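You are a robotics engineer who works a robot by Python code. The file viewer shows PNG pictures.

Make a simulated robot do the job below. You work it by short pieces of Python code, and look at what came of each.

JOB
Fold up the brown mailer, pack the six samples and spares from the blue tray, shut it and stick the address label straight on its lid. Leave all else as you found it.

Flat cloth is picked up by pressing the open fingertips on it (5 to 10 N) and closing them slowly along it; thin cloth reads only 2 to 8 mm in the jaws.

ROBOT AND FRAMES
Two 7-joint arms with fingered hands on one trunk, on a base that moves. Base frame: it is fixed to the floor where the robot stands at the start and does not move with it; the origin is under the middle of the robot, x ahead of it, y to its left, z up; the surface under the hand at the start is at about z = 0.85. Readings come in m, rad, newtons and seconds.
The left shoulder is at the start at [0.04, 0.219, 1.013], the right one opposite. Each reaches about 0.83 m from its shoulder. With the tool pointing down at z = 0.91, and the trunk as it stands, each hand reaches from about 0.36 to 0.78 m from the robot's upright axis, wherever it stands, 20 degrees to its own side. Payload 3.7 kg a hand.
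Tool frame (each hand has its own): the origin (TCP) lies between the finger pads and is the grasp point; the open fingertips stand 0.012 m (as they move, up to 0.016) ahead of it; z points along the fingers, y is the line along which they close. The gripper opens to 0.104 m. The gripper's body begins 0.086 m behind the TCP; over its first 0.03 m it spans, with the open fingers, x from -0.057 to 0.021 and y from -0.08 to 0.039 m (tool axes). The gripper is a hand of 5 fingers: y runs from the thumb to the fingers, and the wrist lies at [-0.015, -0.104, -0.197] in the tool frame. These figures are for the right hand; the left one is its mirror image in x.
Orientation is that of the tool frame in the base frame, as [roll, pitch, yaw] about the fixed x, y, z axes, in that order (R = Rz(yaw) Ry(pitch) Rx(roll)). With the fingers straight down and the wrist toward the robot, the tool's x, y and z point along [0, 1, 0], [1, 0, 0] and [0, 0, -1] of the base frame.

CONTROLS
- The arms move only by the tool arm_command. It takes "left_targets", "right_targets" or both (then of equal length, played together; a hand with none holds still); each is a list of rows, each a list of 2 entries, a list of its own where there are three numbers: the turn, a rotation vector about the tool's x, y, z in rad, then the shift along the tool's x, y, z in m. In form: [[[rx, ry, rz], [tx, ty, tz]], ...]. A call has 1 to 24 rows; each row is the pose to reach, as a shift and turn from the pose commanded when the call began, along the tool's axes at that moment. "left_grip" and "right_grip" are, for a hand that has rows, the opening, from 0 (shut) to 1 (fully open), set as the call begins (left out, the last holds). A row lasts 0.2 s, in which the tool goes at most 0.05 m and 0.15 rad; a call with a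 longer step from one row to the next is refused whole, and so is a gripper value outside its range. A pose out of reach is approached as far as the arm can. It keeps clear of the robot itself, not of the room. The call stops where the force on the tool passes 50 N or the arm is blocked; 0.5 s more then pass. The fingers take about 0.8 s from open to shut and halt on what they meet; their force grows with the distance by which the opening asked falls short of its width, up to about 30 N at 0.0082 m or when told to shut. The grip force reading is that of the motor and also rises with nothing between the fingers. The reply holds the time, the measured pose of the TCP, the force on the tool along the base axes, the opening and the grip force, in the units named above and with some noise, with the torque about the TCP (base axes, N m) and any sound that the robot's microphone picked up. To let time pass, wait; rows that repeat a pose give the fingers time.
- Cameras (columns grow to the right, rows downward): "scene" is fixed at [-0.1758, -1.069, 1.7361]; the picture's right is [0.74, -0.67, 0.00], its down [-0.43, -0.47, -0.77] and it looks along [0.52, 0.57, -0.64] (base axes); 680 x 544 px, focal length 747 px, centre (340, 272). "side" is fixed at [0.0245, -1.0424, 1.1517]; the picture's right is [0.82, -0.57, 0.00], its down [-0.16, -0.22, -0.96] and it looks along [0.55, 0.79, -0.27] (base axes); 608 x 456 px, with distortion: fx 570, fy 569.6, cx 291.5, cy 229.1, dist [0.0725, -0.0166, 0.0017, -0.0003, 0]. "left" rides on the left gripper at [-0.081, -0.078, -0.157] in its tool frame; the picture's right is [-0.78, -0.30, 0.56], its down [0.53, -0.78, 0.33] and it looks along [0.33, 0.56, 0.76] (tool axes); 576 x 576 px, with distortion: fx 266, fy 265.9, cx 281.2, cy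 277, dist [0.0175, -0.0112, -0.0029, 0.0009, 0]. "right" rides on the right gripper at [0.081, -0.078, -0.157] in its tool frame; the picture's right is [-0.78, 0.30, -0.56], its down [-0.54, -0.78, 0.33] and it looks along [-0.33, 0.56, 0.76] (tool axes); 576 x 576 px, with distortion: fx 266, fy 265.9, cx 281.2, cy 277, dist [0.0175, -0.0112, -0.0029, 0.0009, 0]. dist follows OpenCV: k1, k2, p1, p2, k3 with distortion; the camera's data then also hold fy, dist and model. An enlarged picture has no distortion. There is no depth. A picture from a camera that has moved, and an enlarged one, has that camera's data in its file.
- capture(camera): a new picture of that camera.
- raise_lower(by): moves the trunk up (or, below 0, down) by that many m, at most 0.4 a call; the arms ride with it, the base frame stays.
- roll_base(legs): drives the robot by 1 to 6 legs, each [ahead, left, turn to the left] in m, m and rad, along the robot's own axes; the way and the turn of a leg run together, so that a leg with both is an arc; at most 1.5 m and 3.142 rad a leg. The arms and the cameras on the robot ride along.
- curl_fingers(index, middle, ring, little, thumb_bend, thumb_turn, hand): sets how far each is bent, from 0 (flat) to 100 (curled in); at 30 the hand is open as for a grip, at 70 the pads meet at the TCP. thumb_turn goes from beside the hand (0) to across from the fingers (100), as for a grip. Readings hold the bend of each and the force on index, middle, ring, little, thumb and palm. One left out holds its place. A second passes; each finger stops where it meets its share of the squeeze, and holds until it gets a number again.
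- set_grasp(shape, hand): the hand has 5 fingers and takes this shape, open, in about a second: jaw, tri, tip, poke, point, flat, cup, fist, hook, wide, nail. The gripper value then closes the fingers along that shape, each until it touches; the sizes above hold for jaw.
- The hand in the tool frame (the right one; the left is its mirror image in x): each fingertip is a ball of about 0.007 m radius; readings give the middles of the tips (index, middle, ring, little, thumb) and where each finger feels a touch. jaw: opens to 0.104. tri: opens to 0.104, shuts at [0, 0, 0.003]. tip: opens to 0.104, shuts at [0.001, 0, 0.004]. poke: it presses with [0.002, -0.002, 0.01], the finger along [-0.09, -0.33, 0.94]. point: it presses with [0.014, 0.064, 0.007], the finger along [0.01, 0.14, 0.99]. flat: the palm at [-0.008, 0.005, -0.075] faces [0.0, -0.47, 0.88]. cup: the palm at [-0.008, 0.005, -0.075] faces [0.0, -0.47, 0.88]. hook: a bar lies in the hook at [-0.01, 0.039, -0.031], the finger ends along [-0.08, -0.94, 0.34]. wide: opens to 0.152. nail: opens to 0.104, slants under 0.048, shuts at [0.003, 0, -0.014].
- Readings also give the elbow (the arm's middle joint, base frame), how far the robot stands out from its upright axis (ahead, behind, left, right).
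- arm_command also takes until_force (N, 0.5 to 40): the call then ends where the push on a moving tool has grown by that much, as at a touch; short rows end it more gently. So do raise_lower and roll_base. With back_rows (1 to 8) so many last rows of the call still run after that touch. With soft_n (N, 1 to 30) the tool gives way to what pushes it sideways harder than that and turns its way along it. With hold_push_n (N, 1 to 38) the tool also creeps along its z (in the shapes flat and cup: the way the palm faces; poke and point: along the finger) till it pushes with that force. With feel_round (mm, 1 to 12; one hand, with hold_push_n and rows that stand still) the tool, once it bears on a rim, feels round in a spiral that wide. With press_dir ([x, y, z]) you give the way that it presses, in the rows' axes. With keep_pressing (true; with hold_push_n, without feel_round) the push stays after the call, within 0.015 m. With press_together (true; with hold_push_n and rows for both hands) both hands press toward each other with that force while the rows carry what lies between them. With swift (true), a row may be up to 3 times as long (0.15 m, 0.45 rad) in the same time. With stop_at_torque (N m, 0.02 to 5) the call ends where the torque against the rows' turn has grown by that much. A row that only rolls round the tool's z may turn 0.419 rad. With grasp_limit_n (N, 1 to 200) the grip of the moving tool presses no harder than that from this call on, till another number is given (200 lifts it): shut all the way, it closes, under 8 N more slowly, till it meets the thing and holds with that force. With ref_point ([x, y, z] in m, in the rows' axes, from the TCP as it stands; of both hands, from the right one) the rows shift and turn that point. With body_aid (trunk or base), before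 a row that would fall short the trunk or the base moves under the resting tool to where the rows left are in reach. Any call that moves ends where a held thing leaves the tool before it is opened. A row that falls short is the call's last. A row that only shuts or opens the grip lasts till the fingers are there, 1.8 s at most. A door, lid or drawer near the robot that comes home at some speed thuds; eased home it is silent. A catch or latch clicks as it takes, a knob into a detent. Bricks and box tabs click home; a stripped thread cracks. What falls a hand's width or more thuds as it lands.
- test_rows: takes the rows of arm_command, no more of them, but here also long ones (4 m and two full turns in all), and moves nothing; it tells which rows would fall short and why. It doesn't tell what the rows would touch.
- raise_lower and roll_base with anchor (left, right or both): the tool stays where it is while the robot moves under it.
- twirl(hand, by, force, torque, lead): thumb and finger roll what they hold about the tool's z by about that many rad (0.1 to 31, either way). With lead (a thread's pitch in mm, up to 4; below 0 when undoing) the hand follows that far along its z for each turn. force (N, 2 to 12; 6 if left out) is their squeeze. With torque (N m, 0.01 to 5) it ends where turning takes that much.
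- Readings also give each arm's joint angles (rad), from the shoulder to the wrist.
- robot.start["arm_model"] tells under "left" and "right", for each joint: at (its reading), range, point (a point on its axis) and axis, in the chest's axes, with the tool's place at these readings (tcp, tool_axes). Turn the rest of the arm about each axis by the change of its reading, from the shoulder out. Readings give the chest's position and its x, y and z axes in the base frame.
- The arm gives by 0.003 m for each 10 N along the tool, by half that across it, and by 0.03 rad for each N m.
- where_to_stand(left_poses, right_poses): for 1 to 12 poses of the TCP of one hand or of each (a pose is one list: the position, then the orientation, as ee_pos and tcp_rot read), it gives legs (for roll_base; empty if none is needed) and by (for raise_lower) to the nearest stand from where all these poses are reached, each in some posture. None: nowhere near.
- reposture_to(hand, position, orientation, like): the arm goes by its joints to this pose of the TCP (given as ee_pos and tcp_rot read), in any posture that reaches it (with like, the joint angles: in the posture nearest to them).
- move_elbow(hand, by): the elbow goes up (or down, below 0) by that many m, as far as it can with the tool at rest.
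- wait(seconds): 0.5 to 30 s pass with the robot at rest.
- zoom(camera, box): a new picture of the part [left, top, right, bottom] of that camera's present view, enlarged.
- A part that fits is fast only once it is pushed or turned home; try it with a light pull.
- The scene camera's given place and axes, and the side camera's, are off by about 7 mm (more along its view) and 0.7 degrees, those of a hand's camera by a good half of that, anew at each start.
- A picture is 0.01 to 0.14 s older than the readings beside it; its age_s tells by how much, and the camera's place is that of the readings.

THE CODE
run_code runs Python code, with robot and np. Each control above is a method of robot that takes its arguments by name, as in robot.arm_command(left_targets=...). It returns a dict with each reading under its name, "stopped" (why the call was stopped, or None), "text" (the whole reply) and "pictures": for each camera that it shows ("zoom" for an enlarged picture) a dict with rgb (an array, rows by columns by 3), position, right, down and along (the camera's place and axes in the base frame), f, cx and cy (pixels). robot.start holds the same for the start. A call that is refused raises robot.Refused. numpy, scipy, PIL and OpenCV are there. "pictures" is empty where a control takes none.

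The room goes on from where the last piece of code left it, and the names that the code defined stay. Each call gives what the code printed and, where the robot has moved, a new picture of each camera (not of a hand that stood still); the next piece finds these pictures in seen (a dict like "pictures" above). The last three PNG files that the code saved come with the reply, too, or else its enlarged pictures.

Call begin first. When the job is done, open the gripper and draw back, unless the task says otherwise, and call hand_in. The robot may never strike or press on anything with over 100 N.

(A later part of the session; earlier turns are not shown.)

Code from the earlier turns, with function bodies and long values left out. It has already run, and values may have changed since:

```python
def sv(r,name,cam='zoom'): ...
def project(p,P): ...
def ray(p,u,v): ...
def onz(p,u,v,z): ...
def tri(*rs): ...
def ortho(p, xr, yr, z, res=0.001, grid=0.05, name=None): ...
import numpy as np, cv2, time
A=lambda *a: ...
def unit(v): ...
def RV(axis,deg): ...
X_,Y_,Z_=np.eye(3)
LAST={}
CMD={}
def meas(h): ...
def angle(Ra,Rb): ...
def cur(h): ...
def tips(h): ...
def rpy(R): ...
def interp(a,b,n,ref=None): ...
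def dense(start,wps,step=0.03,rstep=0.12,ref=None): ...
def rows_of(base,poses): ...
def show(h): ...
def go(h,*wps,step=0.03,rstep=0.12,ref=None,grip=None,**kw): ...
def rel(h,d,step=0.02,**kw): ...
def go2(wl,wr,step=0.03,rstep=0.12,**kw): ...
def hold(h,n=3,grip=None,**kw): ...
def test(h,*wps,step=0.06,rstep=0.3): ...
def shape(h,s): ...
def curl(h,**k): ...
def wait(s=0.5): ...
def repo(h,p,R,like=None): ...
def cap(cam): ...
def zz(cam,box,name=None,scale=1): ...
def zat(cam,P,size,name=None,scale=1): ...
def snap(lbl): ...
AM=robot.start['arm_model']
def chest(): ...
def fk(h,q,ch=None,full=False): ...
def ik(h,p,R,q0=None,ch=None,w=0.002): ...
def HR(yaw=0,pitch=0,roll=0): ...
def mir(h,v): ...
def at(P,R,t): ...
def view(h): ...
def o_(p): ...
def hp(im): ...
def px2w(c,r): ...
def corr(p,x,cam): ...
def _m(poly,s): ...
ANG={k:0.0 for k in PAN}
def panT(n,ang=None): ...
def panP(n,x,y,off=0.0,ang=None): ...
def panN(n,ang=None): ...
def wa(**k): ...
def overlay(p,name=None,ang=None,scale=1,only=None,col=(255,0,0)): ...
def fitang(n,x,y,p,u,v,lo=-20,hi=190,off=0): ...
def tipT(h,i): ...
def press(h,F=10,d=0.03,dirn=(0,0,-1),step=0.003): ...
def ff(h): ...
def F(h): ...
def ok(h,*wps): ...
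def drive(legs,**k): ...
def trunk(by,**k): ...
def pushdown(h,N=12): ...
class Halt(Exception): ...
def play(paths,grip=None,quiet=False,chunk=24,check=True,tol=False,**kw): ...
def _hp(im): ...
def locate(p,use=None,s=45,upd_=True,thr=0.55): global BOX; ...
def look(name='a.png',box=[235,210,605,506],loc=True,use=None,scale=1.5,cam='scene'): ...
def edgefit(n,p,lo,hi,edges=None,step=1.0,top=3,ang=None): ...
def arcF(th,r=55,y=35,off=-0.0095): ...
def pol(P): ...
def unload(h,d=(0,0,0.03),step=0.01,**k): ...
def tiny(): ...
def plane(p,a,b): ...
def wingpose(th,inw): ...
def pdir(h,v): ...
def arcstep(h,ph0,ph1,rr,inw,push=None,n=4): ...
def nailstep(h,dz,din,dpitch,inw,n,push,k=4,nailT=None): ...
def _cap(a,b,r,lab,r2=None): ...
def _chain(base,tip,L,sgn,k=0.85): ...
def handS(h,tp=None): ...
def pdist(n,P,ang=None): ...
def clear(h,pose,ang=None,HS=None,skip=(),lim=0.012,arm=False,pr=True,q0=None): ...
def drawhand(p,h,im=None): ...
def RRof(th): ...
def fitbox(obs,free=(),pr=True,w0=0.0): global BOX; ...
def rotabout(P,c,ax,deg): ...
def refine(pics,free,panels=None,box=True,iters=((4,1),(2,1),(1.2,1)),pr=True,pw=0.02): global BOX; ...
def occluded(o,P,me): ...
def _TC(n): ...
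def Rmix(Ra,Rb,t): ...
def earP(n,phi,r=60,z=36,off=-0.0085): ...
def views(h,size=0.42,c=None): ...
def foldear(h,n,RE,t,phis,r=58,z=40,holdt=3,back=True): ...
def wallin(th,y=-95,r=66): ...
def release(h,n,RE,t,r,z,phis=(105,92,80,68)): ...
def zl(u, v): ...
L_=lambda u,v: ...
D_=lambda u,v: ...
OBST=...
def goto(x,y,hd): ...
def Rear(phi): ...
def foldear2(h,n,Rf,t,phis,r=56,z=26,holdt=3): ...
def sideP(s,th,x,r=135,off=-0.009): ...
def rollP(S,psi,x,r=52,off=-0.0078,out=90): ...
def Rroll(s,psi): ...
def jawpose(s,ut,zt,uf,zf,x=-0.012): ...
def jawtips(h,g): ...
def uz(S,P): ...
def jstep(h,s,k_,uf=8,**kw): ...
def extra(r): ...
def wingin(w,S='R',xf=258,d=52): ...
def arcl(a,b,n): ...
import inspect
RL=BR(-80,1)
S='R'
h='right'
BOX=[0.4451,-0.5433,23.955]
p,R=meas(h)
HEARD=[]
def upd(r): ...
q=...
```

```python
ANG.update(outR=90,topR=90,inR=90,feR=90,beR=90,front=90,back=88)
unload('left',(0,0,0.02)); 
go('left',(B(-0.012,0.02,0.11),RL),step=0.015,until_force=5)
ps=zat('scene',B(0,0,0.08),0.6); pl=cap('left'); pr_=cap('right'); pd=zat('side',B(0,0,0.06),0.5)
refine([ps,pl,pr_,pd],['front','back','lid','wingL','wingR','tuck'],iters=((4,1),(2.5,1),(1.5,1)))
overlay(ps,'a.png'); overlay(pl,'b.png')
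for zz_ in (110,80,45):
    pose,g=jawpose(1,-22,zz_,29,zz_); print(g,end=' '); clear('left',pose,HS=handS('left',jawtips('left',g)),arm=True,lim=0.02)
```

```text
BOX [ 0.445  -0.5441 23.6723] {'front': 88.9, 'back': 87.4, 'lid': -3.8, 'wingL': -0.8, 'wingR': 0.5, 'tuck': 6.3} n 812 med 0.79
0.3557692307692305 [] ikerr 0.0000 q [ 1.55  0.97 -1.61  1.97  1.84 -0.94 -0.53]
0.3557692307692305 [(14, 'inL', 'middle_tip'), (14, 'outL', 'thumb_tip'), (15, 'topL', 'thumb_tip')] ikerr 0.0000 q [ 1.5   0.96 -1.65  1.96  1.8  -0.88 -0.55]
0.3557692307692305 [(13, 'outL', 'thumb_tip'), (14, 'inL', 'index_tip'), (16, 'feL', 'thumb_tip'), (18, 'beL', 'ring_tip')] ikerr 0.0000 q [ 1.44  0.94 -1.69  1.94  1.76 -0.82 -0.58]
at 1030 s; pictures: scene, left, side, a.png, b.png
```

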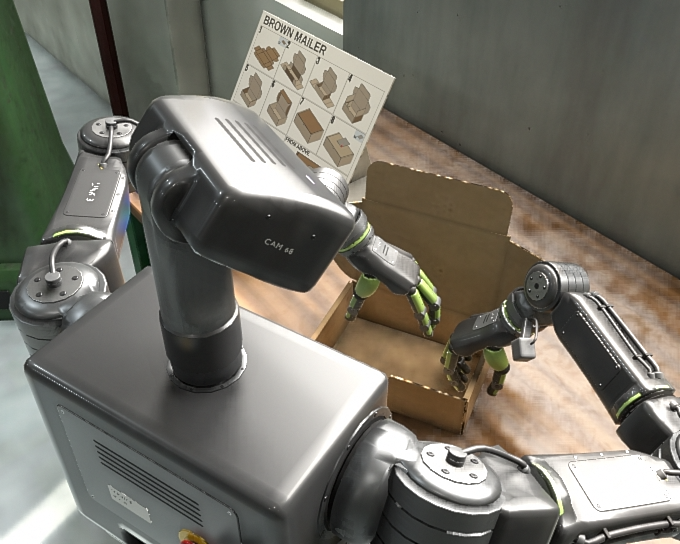

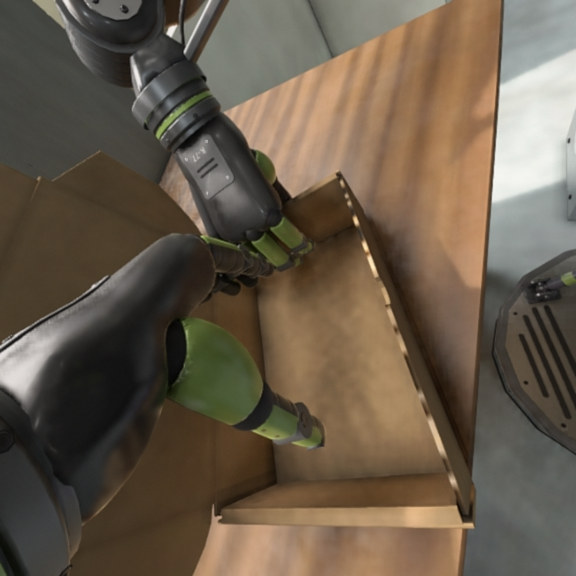

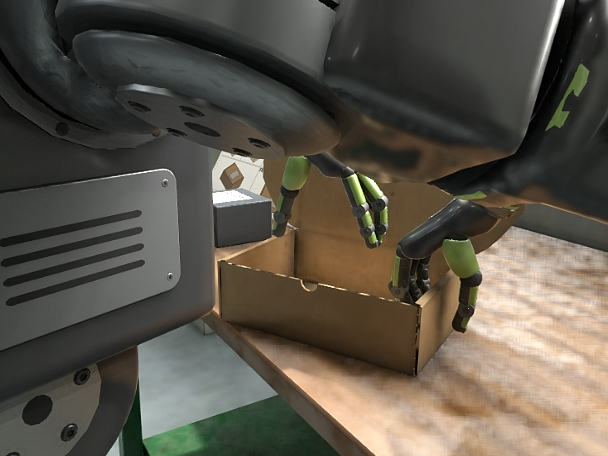

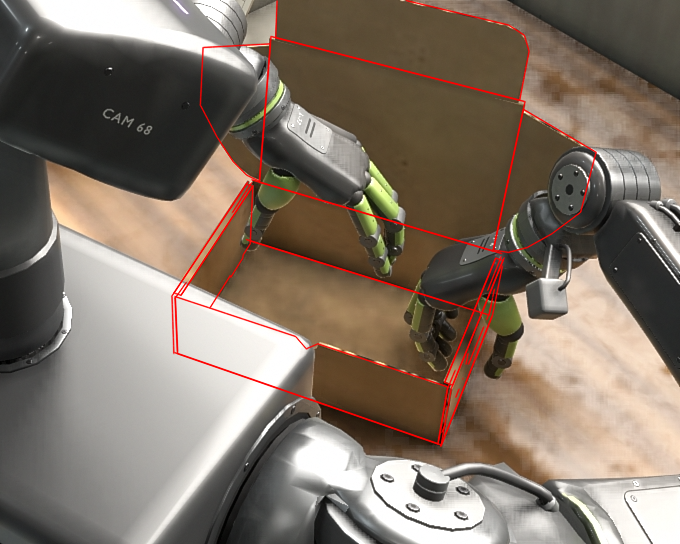

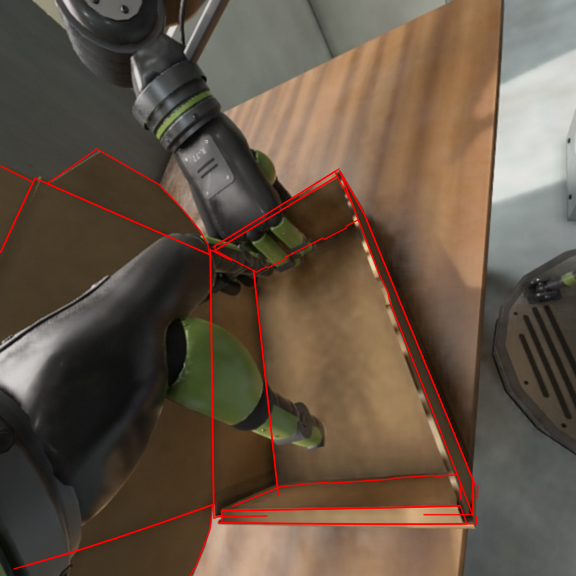

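```python
pose,g=jawpose(1,-22,110,29,110); go('left',pose,grip=g,step=0.02,grasp_limit_n=200)
pose,g=jawpose(1,-22,45,29,45); go('left',pose,step=0.01,until_force=4)
pose,g=jawpose(-1,-22,45,29,45); go('right',pose,step=0.006,grip=g,until_force=4)
def boxpaths(tgt,n=None):
    c0=A(BOX[0],BOX[1],0.85); c1=A(tgt[0],tgt[1],0.85); da=tgt[2]-BOX[2]
    n=n or int(max(abs(da)/1.5,np.linalg.norm(c1-c0)/0.006))+1; out={}
    for hh in ('left','right'):
        p,R=cur(hh); out[hh]=[(c0+(c1-c0)*t+RV(Z_,da*t)@(p-c0),RV(Z_,da*t)@R) for t in np.linspace(0,1,n+1)[1:]]
    return out
tgt=(0.47,-0.59,0.0)
PP=boxpaths(tgt)
for hh in PP: print(hh,ok(hh,*PP[hh][::3],PP[hh][-1]))
play({hh:[cur(hh)]*5 for hh in PP},grip={'left':0,'right':0},grasp_limit_n=8)
show('left');show('right')
q=play(boxpaths(tgt),until_force=8); print(q['stopped']); show('left');show('right')
BOX=list(tgt)
ps=zat('scene',B(0,0,0.08),0.6); pl=cap('left'); pr_=cap('right'); pd=zat('side',B(0,0,0.06),0.5)
refine([ps,pl,pr_,pd],['back','lid'],iters=((6,1),(4,1),(2.5,1),(1.5,1)))
overlay(ps,'a.png')
```

```text
left True
right True
left p [ 0.3842 -0.4373  0.8982] rpy [180.    0.   23.7] F [1.5, -2.9, 1.0] gap 0.008 ff [4.7, 1.6, 0.0, 1.6, 5.7, 0.0] q [ 1.41  0.95 -1.66  1.93  1.74 -0.82 -0.59]
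right p [ 0.4841 -0.6632  0.8959] rpy [-179.6   -0.1 -156.4] F [-1.6, 1.9, 0.6] gap 0.0067 ff [5.5, 0.7, 1.6, 1.0, 6.4, 0.0] q [ 1.05  0.73 -1.12  1.66  1.7  -1.28 -0.94]
None
left p [ 0.4577 -0.4687  0.8982] rpy [180.    0.2  -0.3] F [-0.1, -1.9, 0.4] gap 0.0079 ff [5.5, 1.4, 0.0, 1.6, 6.1, 0.1] q [ 1.37  0.6  -1.56  1.44  2.01 -1.14 -1.17]
right p [ 0.4582 -0.717   0.8969] rpy [180.   -0.3 179.7] F [0.3, 1.5, 0.6] gap 0.0067 ff [5.2, 1.1, 1.4, 1.2, 6.8, 0.0] q [ 0.92  1.01 -1.08  1.99  1.52 -1.04 -0.48]
BOX [ 0.4709 -0.5944 -0.1283] {'back': 88.1, 'lid': -3.8} n 774 med 0.97
at 1046 s; pictures: scene, right, left, side, a.png
```

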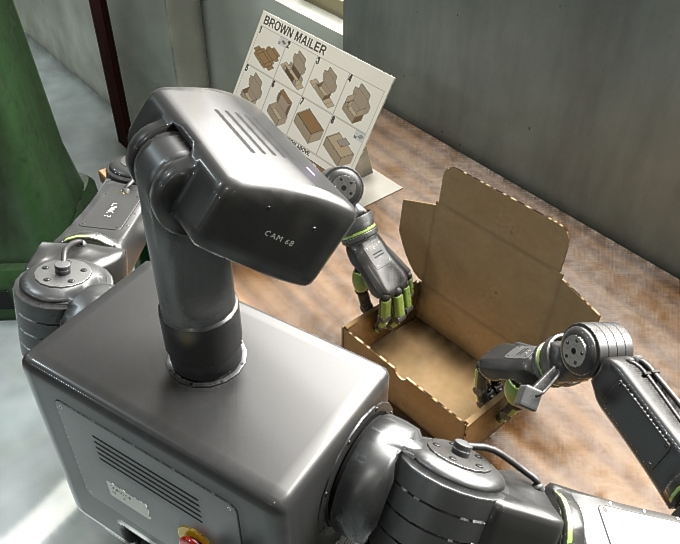

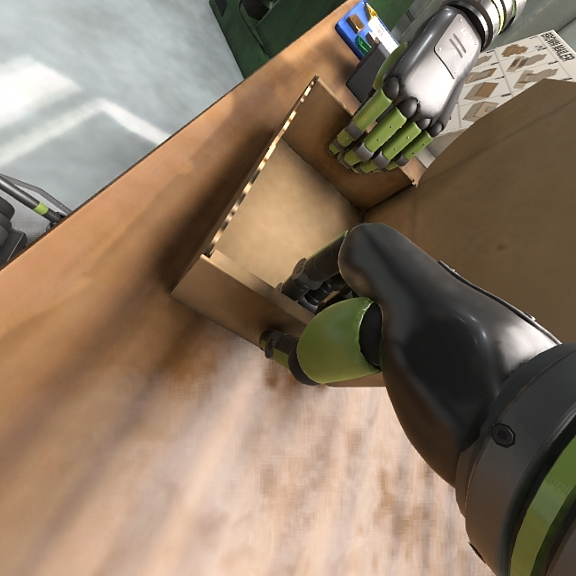

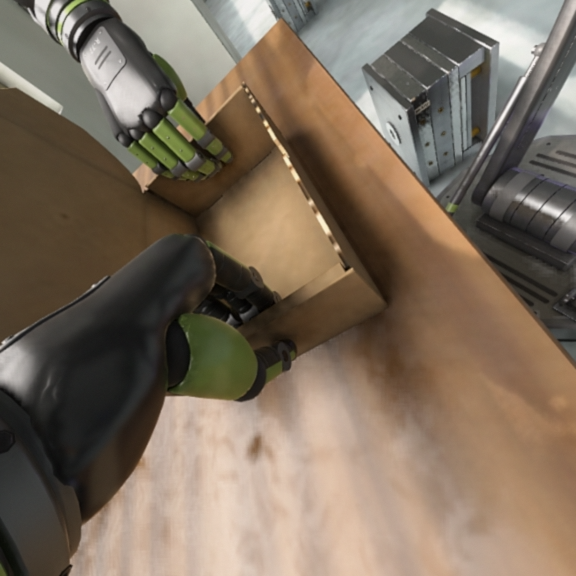

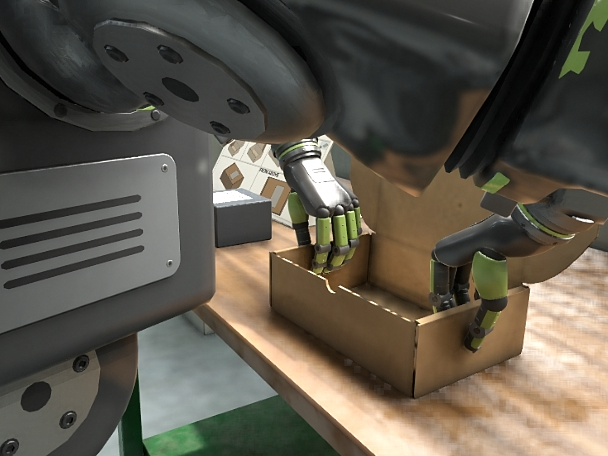

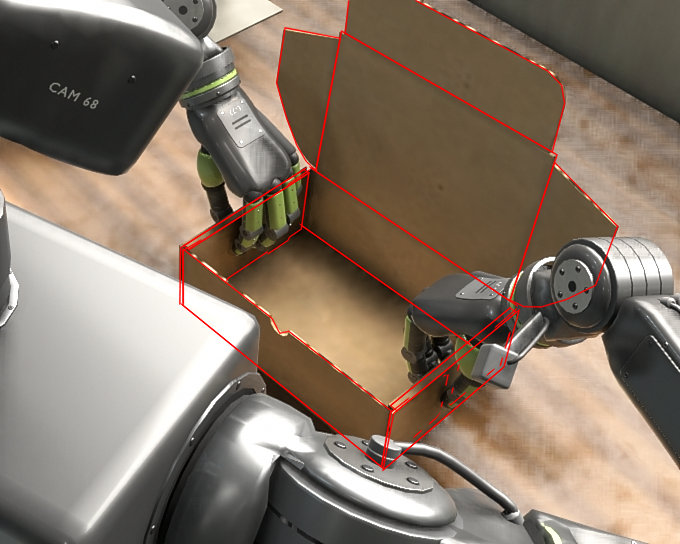

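```python
play({hh:[cur(hh)]*4 for hh in ('left','right')},grip={'left':0.36,'right':0.36},grasp_limit_n=200)
q=go2([(cur('left')[0]+A(-0.01,0,0.09),cur('left')[1])],[(cur('right')[0]+A(-0.01,0,0.09),cur('right')[1])],step=0.015,until_force=5); print(q['stopped'])
def RB(fw,lf,z):
    x0,y0,h0=LAST['robot x, y, heading']; return A(x0,y0,0)+RV(Z_,np.degrees(h0))@A(fw,lf,z)
def RH(yaw=0,pitch=0,roll=0): return HR(yaw+np.degrees(LAST['robot x, y, heading'][2]),pitch,roll)
wl=[(RB(0.42,0.20,1.06),RH(-35,10))]; wr_=[(RB(0.40,-0.22,1.06),RH(35,10))]
for hh,w in (('left',wl),('right',wr_)): print(ok(hh,*w)); clear(hh,w[0],arm=True,lim=0.08)
go2(wl,wr_,step=0.03)
print(LAST['robot x, y, heading'],LAST['chest position'],{k:v for k,v in LAST.items() if 'stands out' in k or 'trunk' in k})
tiny()
```

```text
None
True
[] ikerr 0.0001 q [ 1.53  1.33 -1.33  2.31  1.36 -0.97  0.47]
True
[(48, 'wingR', 'little'), (69, 'lid', 'ring'), (69, 'tuck', 'ring')] ikerr 0.0000 q [ 1.1   1.41 -0.86  2.36  1.41 -1.02  0.38]
[0.0185, -0.6712, 0.274] [0.0229, -0.6718, 1.1864] {'trunk travel left (down, up)': [-0.422, 0.049], 'stands out': [0.479, 0.327, 0.589, 0.6]}
at 1054 s; pictures: scene, right, left, side, z.png
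```

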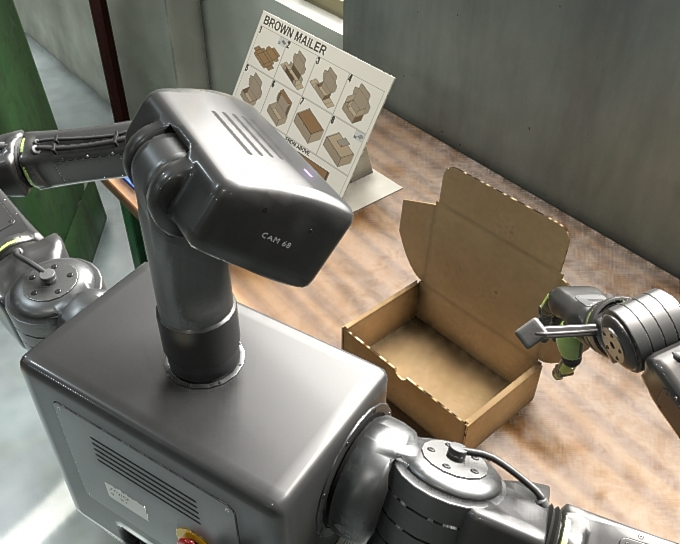

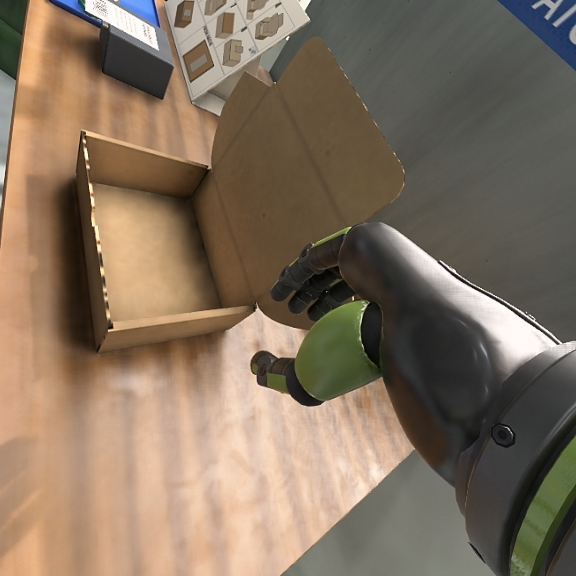

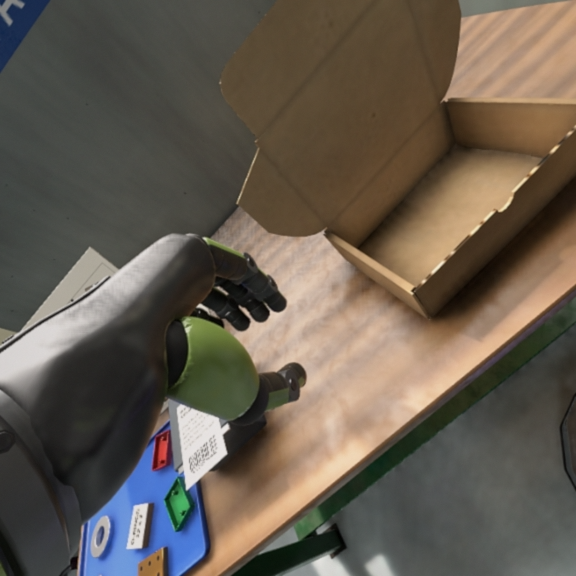

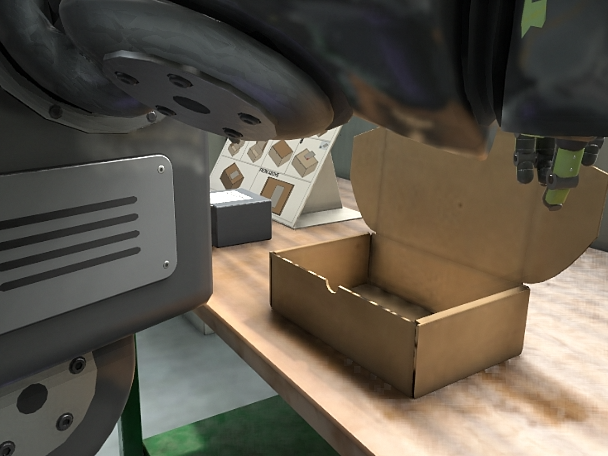

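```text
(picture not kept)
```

```python
for hh in ('left','right'):
    r=upd(robot.move_elbow(hand=hh,by=-0.15)); print(extra(r),LAST[hh+'_elbow'],LAST[hh+'_joint angles'])
print(LAST['stands out'])
drive([[-0.03,0,0],[0,0,-0.274]])
goto(0.0,-0.02,0)
print(LAST['stands out']); show('left'); show('right'); tiny()
```

```text
[0.0589, -0.1731, 1.0498] [0.667, 0.929, -0.239, 2.307, 1.22, -1.506, 0.302]
 [0.3015, -1.0725, 1.02] [0.536, 0.866, -0.023, 2.354, 1.253, -1.613, 0.232]
[0.479, 0.328, 0.55, 0.54]
base [-0.0098, -0.6785, -0.002] None 
base [0.0036, -0.0201, 0.002] None 
[0.479, 0.328, 0.553, 0.538]
left p [0.4193 0.1843 1.0591] rpy [170.1  -0.1  55. ] F [0.0, 0.6, -0.2] gap 0.0386 ff [0.0, 0.0, 0.0, 0.0, 0.0, 0.1] q [ 0.68  0.93 -0.24  2.31  1.22 -1.51  0.31]
right p [ 0.3976 -0.2361  1.0606] rpy [170.    0.  124.6] F [-0.2, 0.8, 0.1] gap 0.0367 ff [0.1, 0.0, 0.0, 0.0, 0.1, 0.1] q [ 0.54  0.87 -0.03  2.36  1.25 -1.61  0.24]
at 1064 s; pictures: scene, right, left, side, z.png
```

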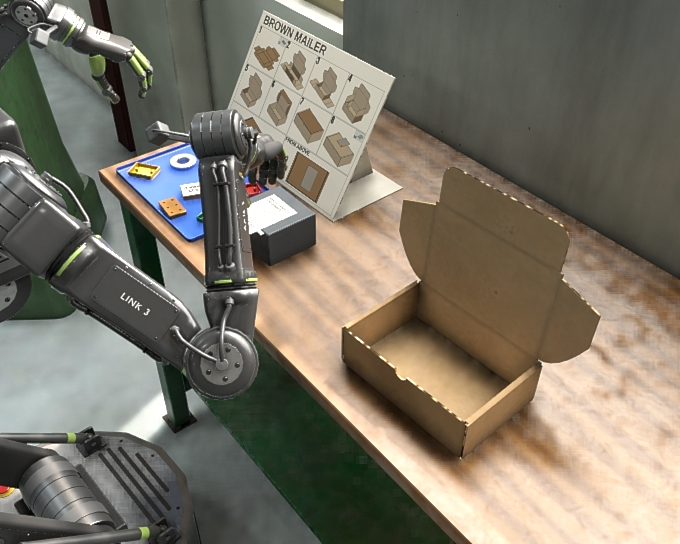

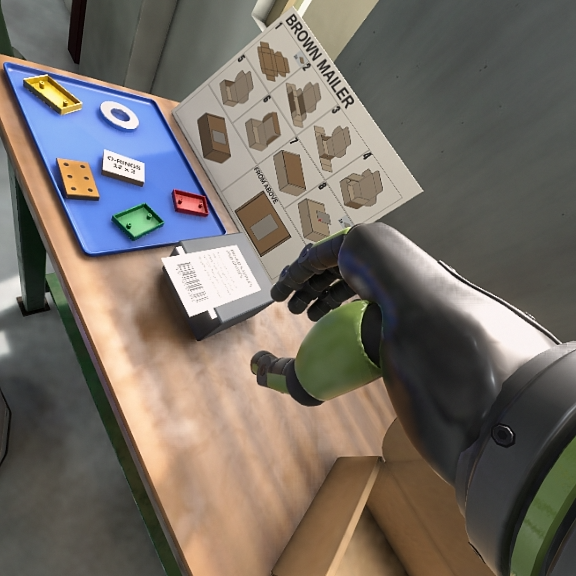

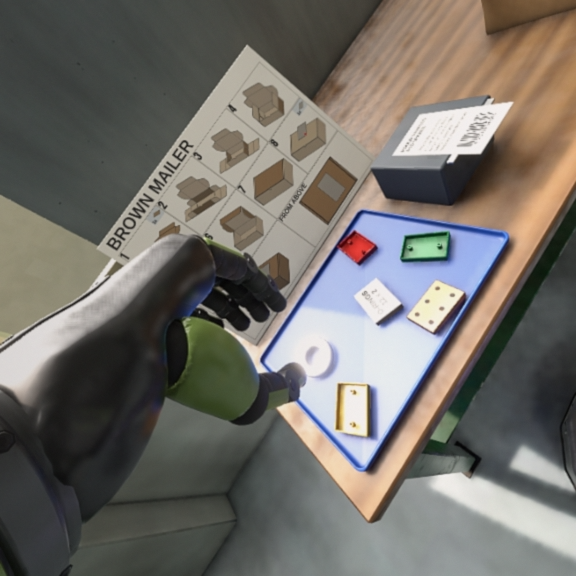

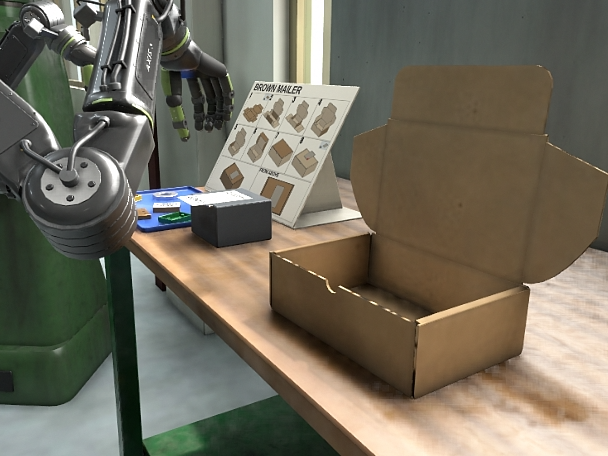

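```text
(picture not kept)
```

```python
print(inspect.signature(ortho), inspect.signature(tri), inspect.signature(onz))
TC=A(0.48,0.13,0.86)
tl=zat('left',TC,0.36,'a.png',1.6); trr=zat('right',TC,0.36,'b.png',1.6); tsd=zat('side',TC,0.4,'c.png',1.5); tsc=zat('scene',TC,0.45)
```

```text
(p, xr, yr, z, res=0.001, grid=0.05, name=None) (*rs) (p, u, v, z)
at 1064 s; pictures: a.png, b.png, c.png
```

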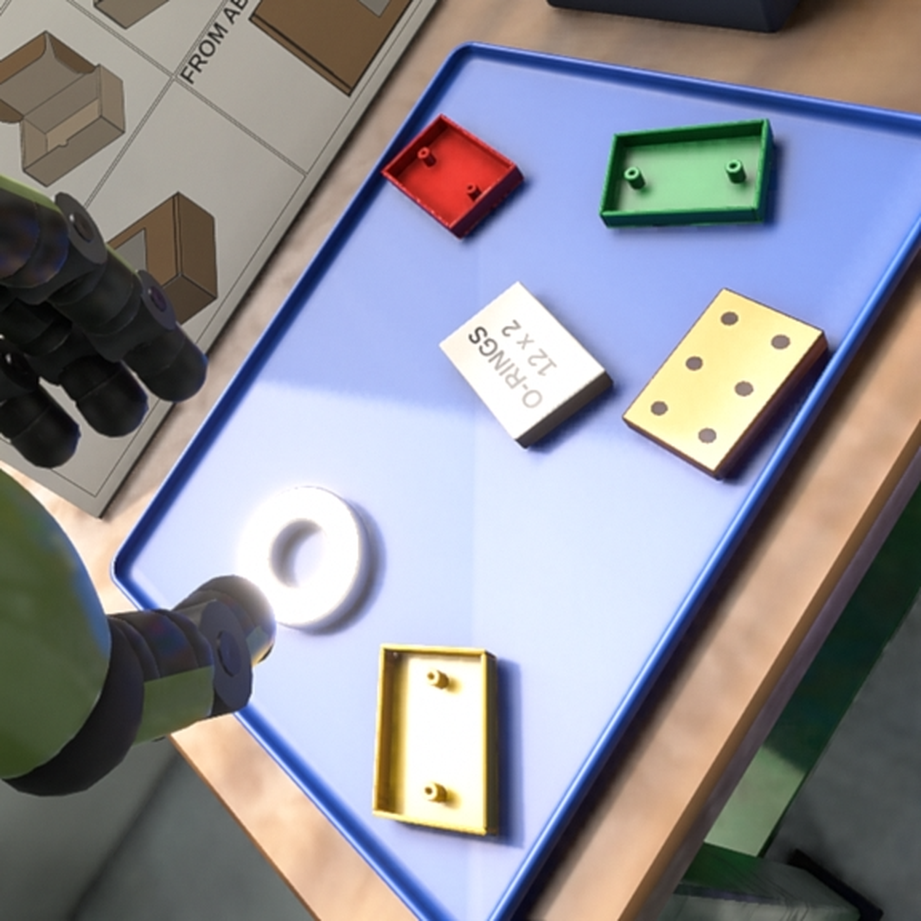

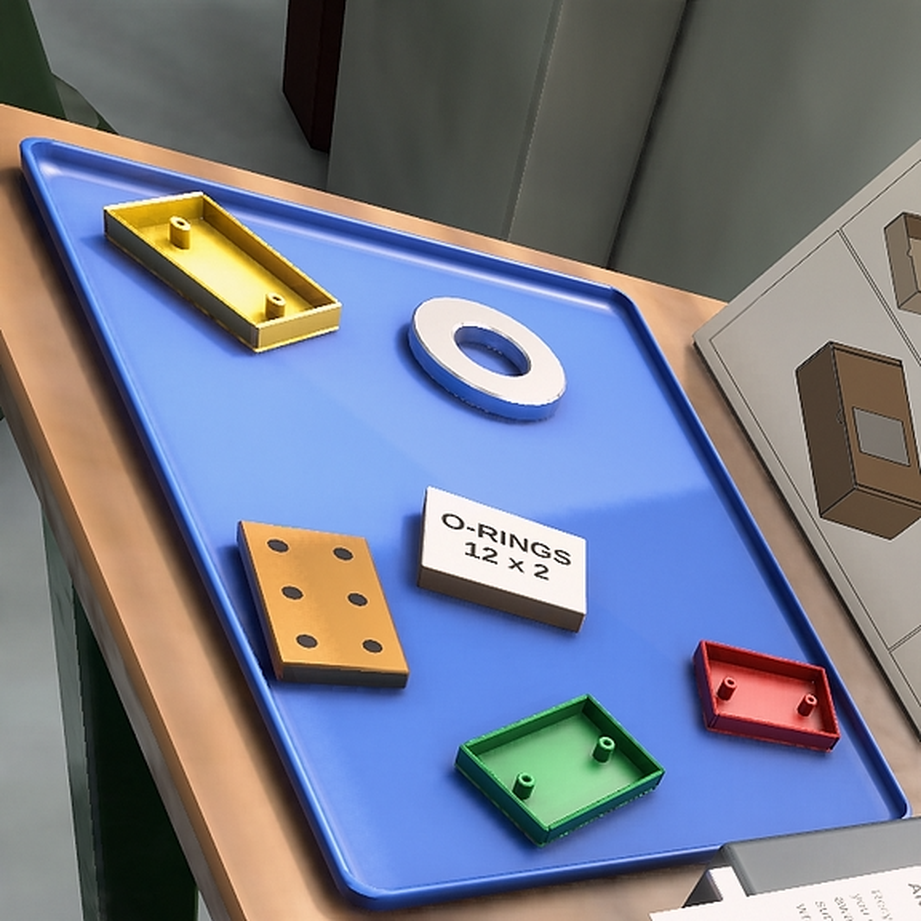

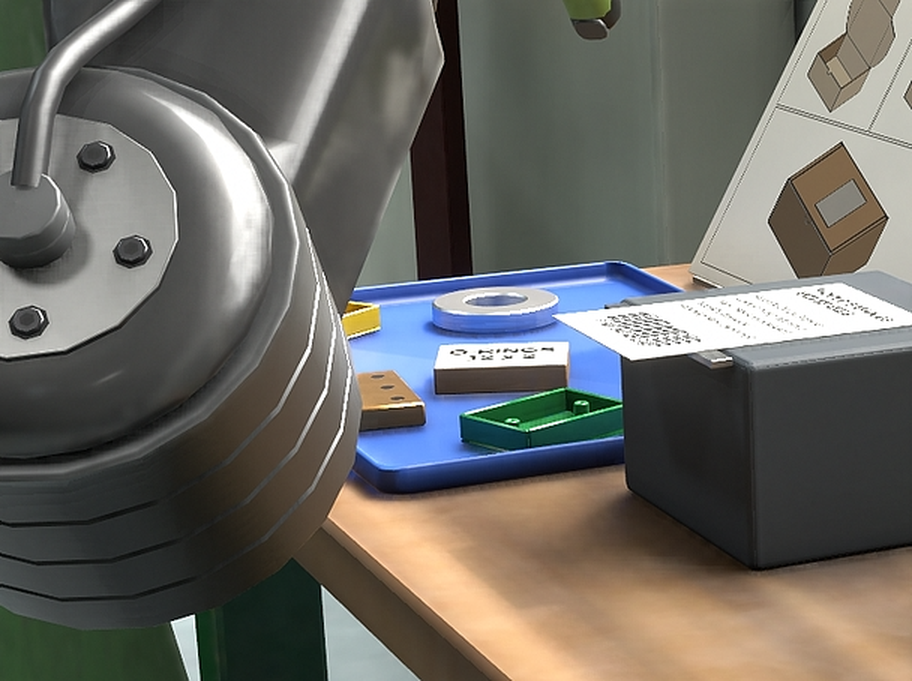

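```python
Lc={'red':[(443,116),(515,167),(451,229),(383,172)],'green':[(614,133),(768,120),(758,211),(601,214)],'oring':[(517,282),(606,371),(516,440),(440,345)],'plate':[(725,288),(823,331),(713,470),(623,417)],'yellow':[(382,645),(486,649),(485,832),(373,813)],'ring':[(302,555)]}
Rc={'red':[(703,641),(824,668),(839,737),(714,712)],'green':[(588,695),(664,772),(548,833),(459,747)],'oring':[(428,488),(586,540),(584,614),(421,565)],'plate':[(242,520),(365,537),(409,673),(283,667)],'yellow':[(105,208),(202,193),(341,304),(258,324)],'ring':[(490,350)]}
us=lambda uv,k=1.6: [(c+0.5)/k-0.5 for c in uv]
print(ray(tl,100,100))
IT={}
for n in Lc:
    a=np.array([onz(tl,*us(c),0.866) for c in Lc[n]]); b=np.array([onz(trr,*us(c),0.866) for c in Rc[n]]); P=[]
    for i in range(len(a)):
        j=int(np.argmin(np.linalg.norm(b-a[i],axis=1))); t=tri(ray(tl,*us(Lc[n][i])),ray(trr,*us(Rc[n][j]))); P.append(t[0] if isinstance(t,tuple) else t)
        print(n,t)
    IT[n]=np.array(P)
    if len(P)==4:
        P=np.array(P); e1=(P[1]-P[0]+P[2]-P[3])/2; e2=(P[3]-P[0]+P[2]-P[1])/2
        print('  centre',P.mean(0),'sides',np.linalg.norm(e1).round(4),np.degrees(np.arctan2(e1[1],e1[0])).round(1),np.linalg.norm(e2).round(4),np.degrees(np.arctan2(e2[1],e2[0])).round(1))
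o1=ortho(tl,(0.34,0.64),(-0.06,0.34),0.864,0.0005,0.02); o2=ortho(trr,(0.34,0.64),(-0.06,0.34),0.864,0.0005,0.02)
save(o1,'a.png'); save(o2,'b.png')
```

```text
(array([0.2949, 0.1705, 1.1965]), array([ 0.7891, -0.2138, -0.5759]))
red (array([ 0.5759, -0.0163,  0.8635]), [np.float64(0.0008253843927802177), np.float64(0.0008253843927801272)])
red (array([0.5247, 0.0031, 0.8639]), [np.float64(0.0002427568023213891), np.float64(0.00024275680232112995)])
red (array([0.5388, 0.0389, 0.8632]), [np.float64(0.0007304263667368527), np.float64(0.0007304263667369785)])
red (array([0.5898, 0.0201, 0.8643]), [np.float64(0.0006825631845977076), np.float64(0.0006825631845975732)])
  centre [0.5573 0.0115 0.8637] sides 0.0546 159.5 0.0387 68.9
green (array([ 0.4904, -0.0212,  0.8638]), [np.float64(0.00013508333204227527), np.float64(0.0001350833320422158)])
green (array([ 0.4383, -0.0379,  0.8625]), [np.float64(0.000382814242782591), np.float64(0.00038281424278245634)])
green (array([0.426 , 0.0002, 0.8626]), [np.float64(0.00038218585489014636), np.float64(0.0003821858548902227)])
green (array([0.4781, 0.016 , 0.8641]), [np.float64(0.0003046727839990566), np.float64(0.00030467278399887046)])
  centre [ 0.4582 -0.0107  0.8633] sides 0.0546 -162.7 0.0396 108.1
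oring (array([0.4955, 0.0541, 0.8639]), [np.float64(0.00018342527916640822), np.float64(0.00018342527916649038)])
oring (array([0.446 , 0.0769, 0.8643]), [np.float64(0.0002701182239866577), np.float64(0.0002701182239867238)])
oring (array([0.4639, 0.1142, 0.8639]), [np.float64(0.0003941647805519055), np.float64(0.0003941647805520143)])
oring (array([0.5131, 0.0908, 0.8644]), [np.float64(0.0006192466669709364), np.float64(0.0006192466669707108)])
  centre [0.4797 0.084  0.8641] sides 0.0545 154.9 0.041 64.4
plate (array([0.4239, 0.0322, 0.8619]), [np.float64(0.00038560904285193573), np.float64(0.0003856090428517108)])
plate (array([0.3902, 0.0378, 0.8612]), [np.float64(5.1812262937441525e-05), np.float64(5.1812262937648655e-05)])
plate (array([0.3999, 0.096 , 0.8631]), [np.float64(0.0003507714757686563), np.float64(0.00035077147576856175)])
plate (array([0.4336, 0.0904, 0.8629]), [np.float64(0.0004128283577040568), np.float64(0.0004128283577039022)])
  centre [0.4119 0.0641 0.8623] sides 0.0341 170.6 0.059 80.5
yellow (array([0.4708, 0.2053, 0.8647]), [np.float64(0.00046053752375857233), np.float64(0.0004605375237586205)])
yellow (array([0.4364, 0.1854, 0.8661]), [np.float64(0.0007117623758327492), np.float64(0.0007117623758325466)])
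yellow (array([0.4099, 0.2336, 0.8647]), [np.float64(0.00042429503027344997), np.float64(0.0004242950302733071)])
yellow (array([0.444 , 0.253 , 0.8646]), [np.float64(0.0003275832179846568), np.float64(0.0003275832179846473)])
  centre [0.4402 0.2193 0.865 ] sides 0.0395 -150.1 0.0549 119.1
ring (array([0.522 , 0.1951, 0.8626]), [np.float64(0.0007437659519274514), np.float64(0.0007437659519274561)])
at 1064 s; pictures: a.png, b.png
```

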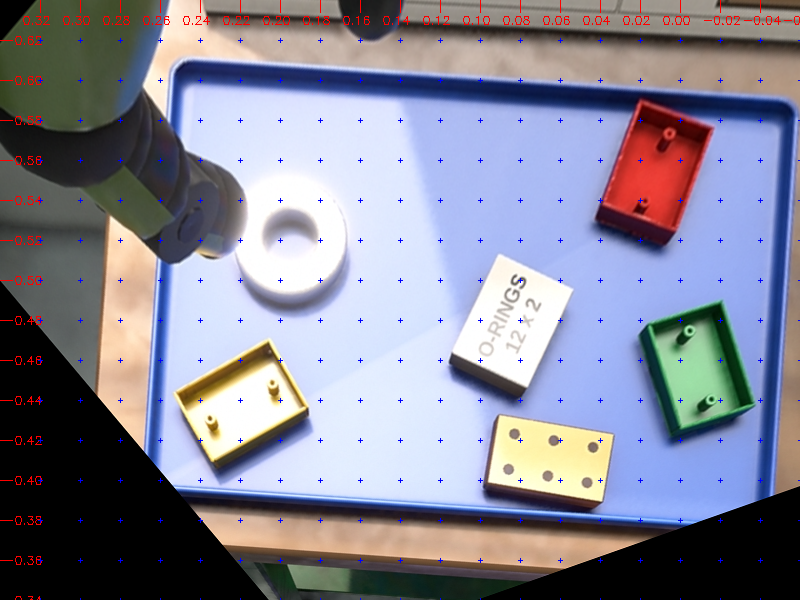

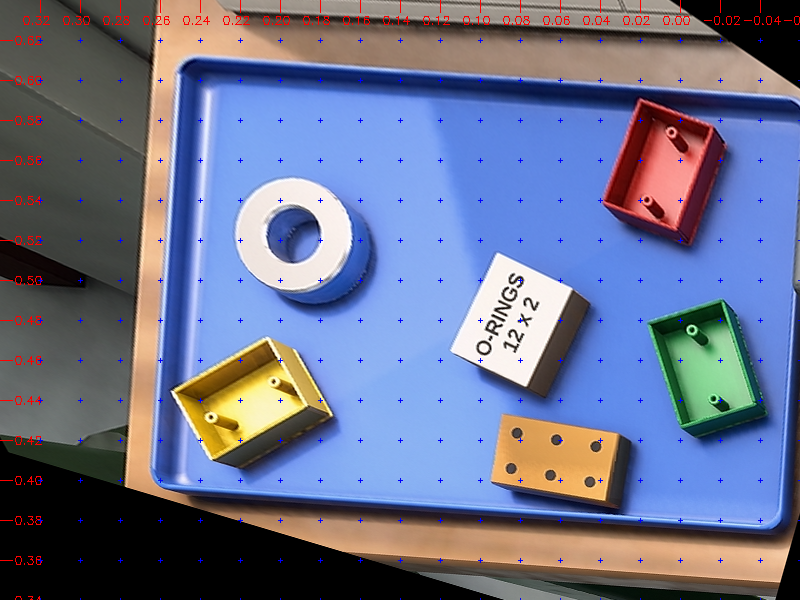

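```python
h='right'
shape(h,'tri')
for g in (0.7,0.62,0.52,0.45,0.38):
    hold(h,3,grip=g); print(g,LAST['right_finger_gap'],np.round(A(LAST['right_fingertips'])*1000,1).tolist())
    C,r,lab=handS(h); m=C[:,2]>-0.07; print('   ymax',(C[m,1]+r[m]).max().round(4),'ymin',(C[m,1]-r[m]).min().round(4),'xmin',(C[m,0]-r[m]).min().round(4))
zat('scene',meas(h)[0],0.35,'a.png')
```

```text
0.7 0.0742 [[9.7, 42.7, 4.4], [-8.9, 43.3, 4.5], [-24.6, -6.9, -55.5], [-37.2, -9.7, -62.2], [0.2, -43.7, 2.8]]
   ymax 0.0706 ymin -0.0701 xmin -0.0522
0.62 0.0657 [[8.9, 39.3, 3.8], [-8.7, 40.0, 4.8], [-24.6, -6.9, -55.5], [-36.3, -8.7, -62.4], [-0.4, -40.5, 2.9]]
   ymax 0.0679 ymin -0.0686 xmin -0.052
0.52 0.0535 [[8.8, 33.0, 3.4], [-8.8, 34.0, 4.1], [-24.9, -7.3, -54.2], [-36.3, -8.1, -61.5], [-0.4, -34.2, 3.0]]
   ymax 0.0659 ymin -0.0673 xmin -0.052
0.45 0.0456 [[8.3, 30.2, 3.8], [-8.8, 29.2, 3.8], [-24.9, -7.3, -54.2], [-36.1, -8.3, -62.5], [0.1, -31.3, 3.4]]
   ymax 0.0635 ymin -0.0646 xmin -0.052
0.38 0.038 [[7.6, 26.3, 4.1], [-8.8, 26.4, 3.8], [-25.1, -7.1, -56.5], [-36.9, -8.1, -61.7], [-0.1, -27.4, 2.6]]
   ymax 0.0622 ymin -0.0642 xmin -0.0521
at 1071 s; pictures: scene, right, left, side, a.png
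```

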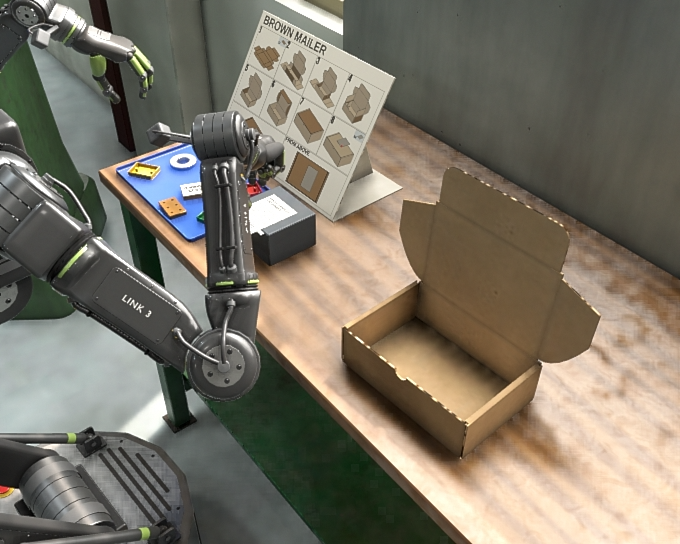

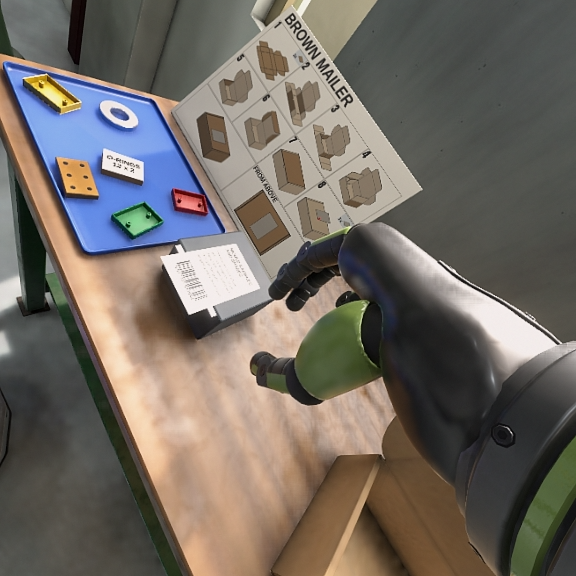

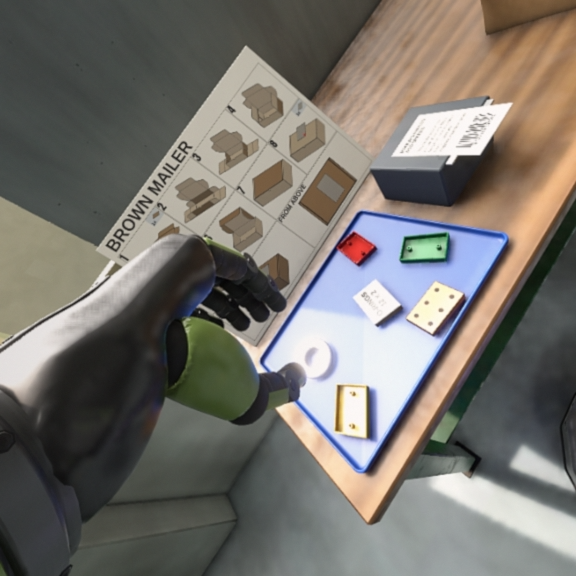

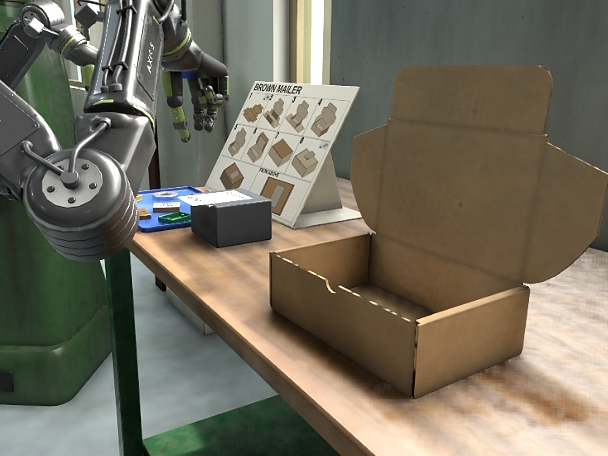

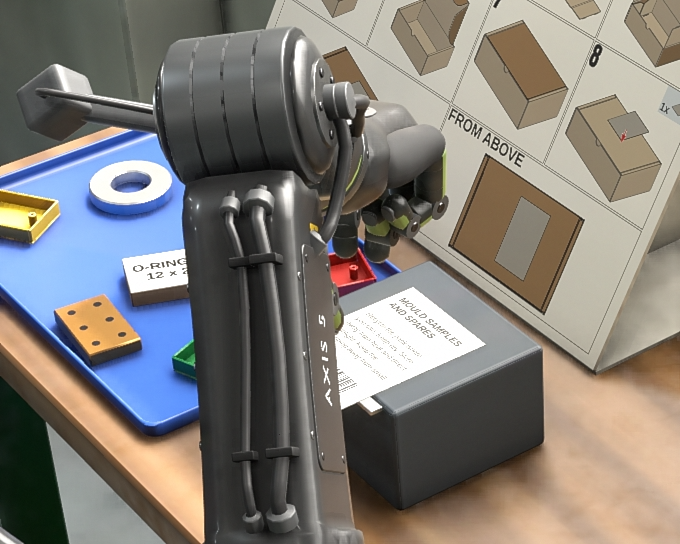

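```python
sc=cap('scene'); sd=cap('side')
print('machine foot',onz(sc,50,318,0),onz(sc,104,262,0),onz(sd,0,404,0),onz(sd,80,402,0),onz(sd,108,360,0))
ITEM={'plate':(0.4119,0.0641,80.5,0.059,0.8623),'ring':(0.522,0.1951,45,0.057,0.8626),'oring':(0.4797,0.084,64.4,0.041,0.864),'green':(0.4582,-0.0107,17.5,0.055,0.8635),'yellow':(0.4402,0.2193,29.5,0.040,0.8645),'red':(0.5573,0.0115,69,0.0395,0.8637)}
ps_=[[v[0],v[1],z]+rpy(HR(v[2])) for v in ITEM.values() for z in (0.864,0.98)]
print(robot.where_to_stand(right_poses=ps_)['text'][:600])
for n,v in ITEM.items():
    print(n,end=' '); ch=(chest()[0]+A(0.02,0.2,0),chest()[1]); q_,e=ik('right',A(v[0],v[1],0.864),HR(v[2]),ch=ch); print(round(e,4),q_.round(2),fk('right',q_,ch,True)[2][3].round(3))
print(np.round(AM['right']['range'],2).tolist(), OBST)
```

```text
machine foot [ 0.3388  0.904  -0.    ] [0.6175 1.0478 0.    ] [0.2136 1.0006 0.    ] [0.4398 0.851  0.    ] [0.6127 1.0901 0.    ]
legs: [[0.075, 0.075, 0.0]]
by: 0.0
plate 0.0 [ 0.44  0.6  -0.51  1.98  1.2  -1.47 -0.63] [ 0.193 -0.208  0.954]
ring 0.0 [ 0.68  0.21 -0.76  1.66  0.6  -1.35  0.07] [ 0.272 -0.089  0.954]
oring 0.0 [ 0.56  0.5  -0.57  1.82  1.02 -1.39 -0.41] [ 0.227 -0.179  0.956]
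green 0.0 [ 0.28  0.65 -0.41  2.15  0.55 -1.42  0.37] [ 0.151 -0.223  0.946]
yellow 0.0 [ 0.54  0.17 -0.9   1.96  0.26 -1.56  0.52] [ 0.236 -0.075  0.924]
red 0.0001 [ 0.71  0.47 -0.46  1.41  1.17 -1.45 -0.81] [ 0.263 -0.174  0.983]
[[-1.15, 2.97], [-0.4, 2.57], [-2.57, 2.57], [0.03, 2.51], [-2.86, 2.86], [-2.01, 2.01], [-3.0, 3.0]] [(array([ 0.448, -0.213,  0.85 ]), array([ 0.566, -0.085,  0.925])), (array([ 0.415, -0.186,  0.92 ]), array([ 0.45 , -0.103,  0.926])), (array([ 0.63 , -0.188,  0.85 ]), array([0.85, 0.32, 0.86])), (array([ 0.64, -0.18,  0.85]), array([0.85, 0.32, 1.15]))]
at 1071 s; pictures: scene, side
```

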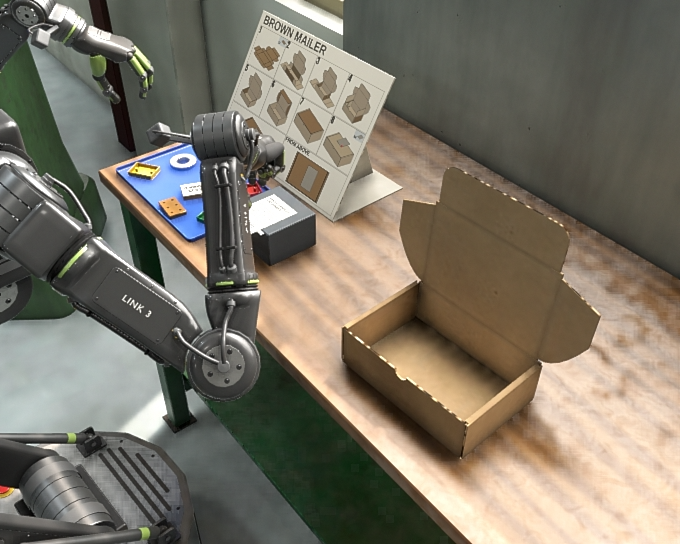

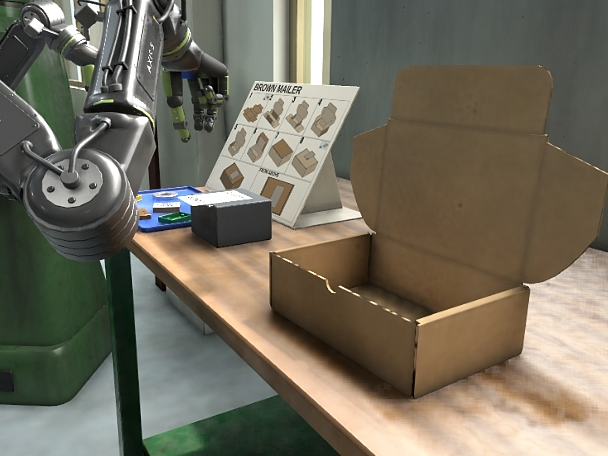

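```python
go('left',(RB(0.40,0.27,1.06),RH(-35,10)))
goto(0.02,0.16,0)
def over(n,z=0.885,extra_=0.013):
    x,y,yaw,w,zt=ITEM[n]; R=HR(yaw); g=(w+extra_)/0.104
    go('right',(A(x,y,1.0),R),grip=g,grasp_limit_n=200,step=0.035,rstep=0.13)
    clear('right',(A(x,y,0.864),R),arm=True,lim=0.04)
    q=go('right',(A(x,y,z+0.03),R),step=0.02); q=go('right',(A(x,y,z),R),step=0.005,until_force=3); print(q['stopped']); show('right')
def look(n,size=0.13):
    x,y,yaw,w,zt=ITEM[n]; ims=[]
    for c in ('right','left'):
        p=zat(c,A(x,y,0.865),size); im=p['rgb'].copy()
        for t in tips('right')[[0,1,4]]:
            for P,col in ((t,(255,0,0)),(A(t[0],t[1],0.860),(0,255,0))):
                u,v=project(p,P); cv2.circle(im,(int(u),int(v)),int(0.007/((P-p['position'])@p['along'])*p['f']),col,1)
        u,v=project(p,A(x,y,zt)); cv2.drawMarker(im,(int(u),int(v)),(255,0,0),cv2.MARKER_CROSS,10,1)
        ims.append(im)
    save(np.hstack(ims),'a.png')
over('plate'); look('plate')
```

```text
base [0.0182, 0.1628, -0.004] None 
[(3, 'table', 'index_tip')] ikerr 0.0000 q [ 0.51  0.61 -0.62  1.97  1.2  -1.41 -0.57]
None
right p [0.4124 0.0623 0.885 ] rpy [179.9   0.1 170.4] F [0.9, 0.3, 0.1] gap 0.0723 ff [0.0, 0.0, 0.0, 0.0, 0.0, 0.0] q [ 0.54  0.6  -0.59  2.    1.22 -1.47 -0.53]
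at 1080 s; pictures: scene, right, left, side, a.png
```

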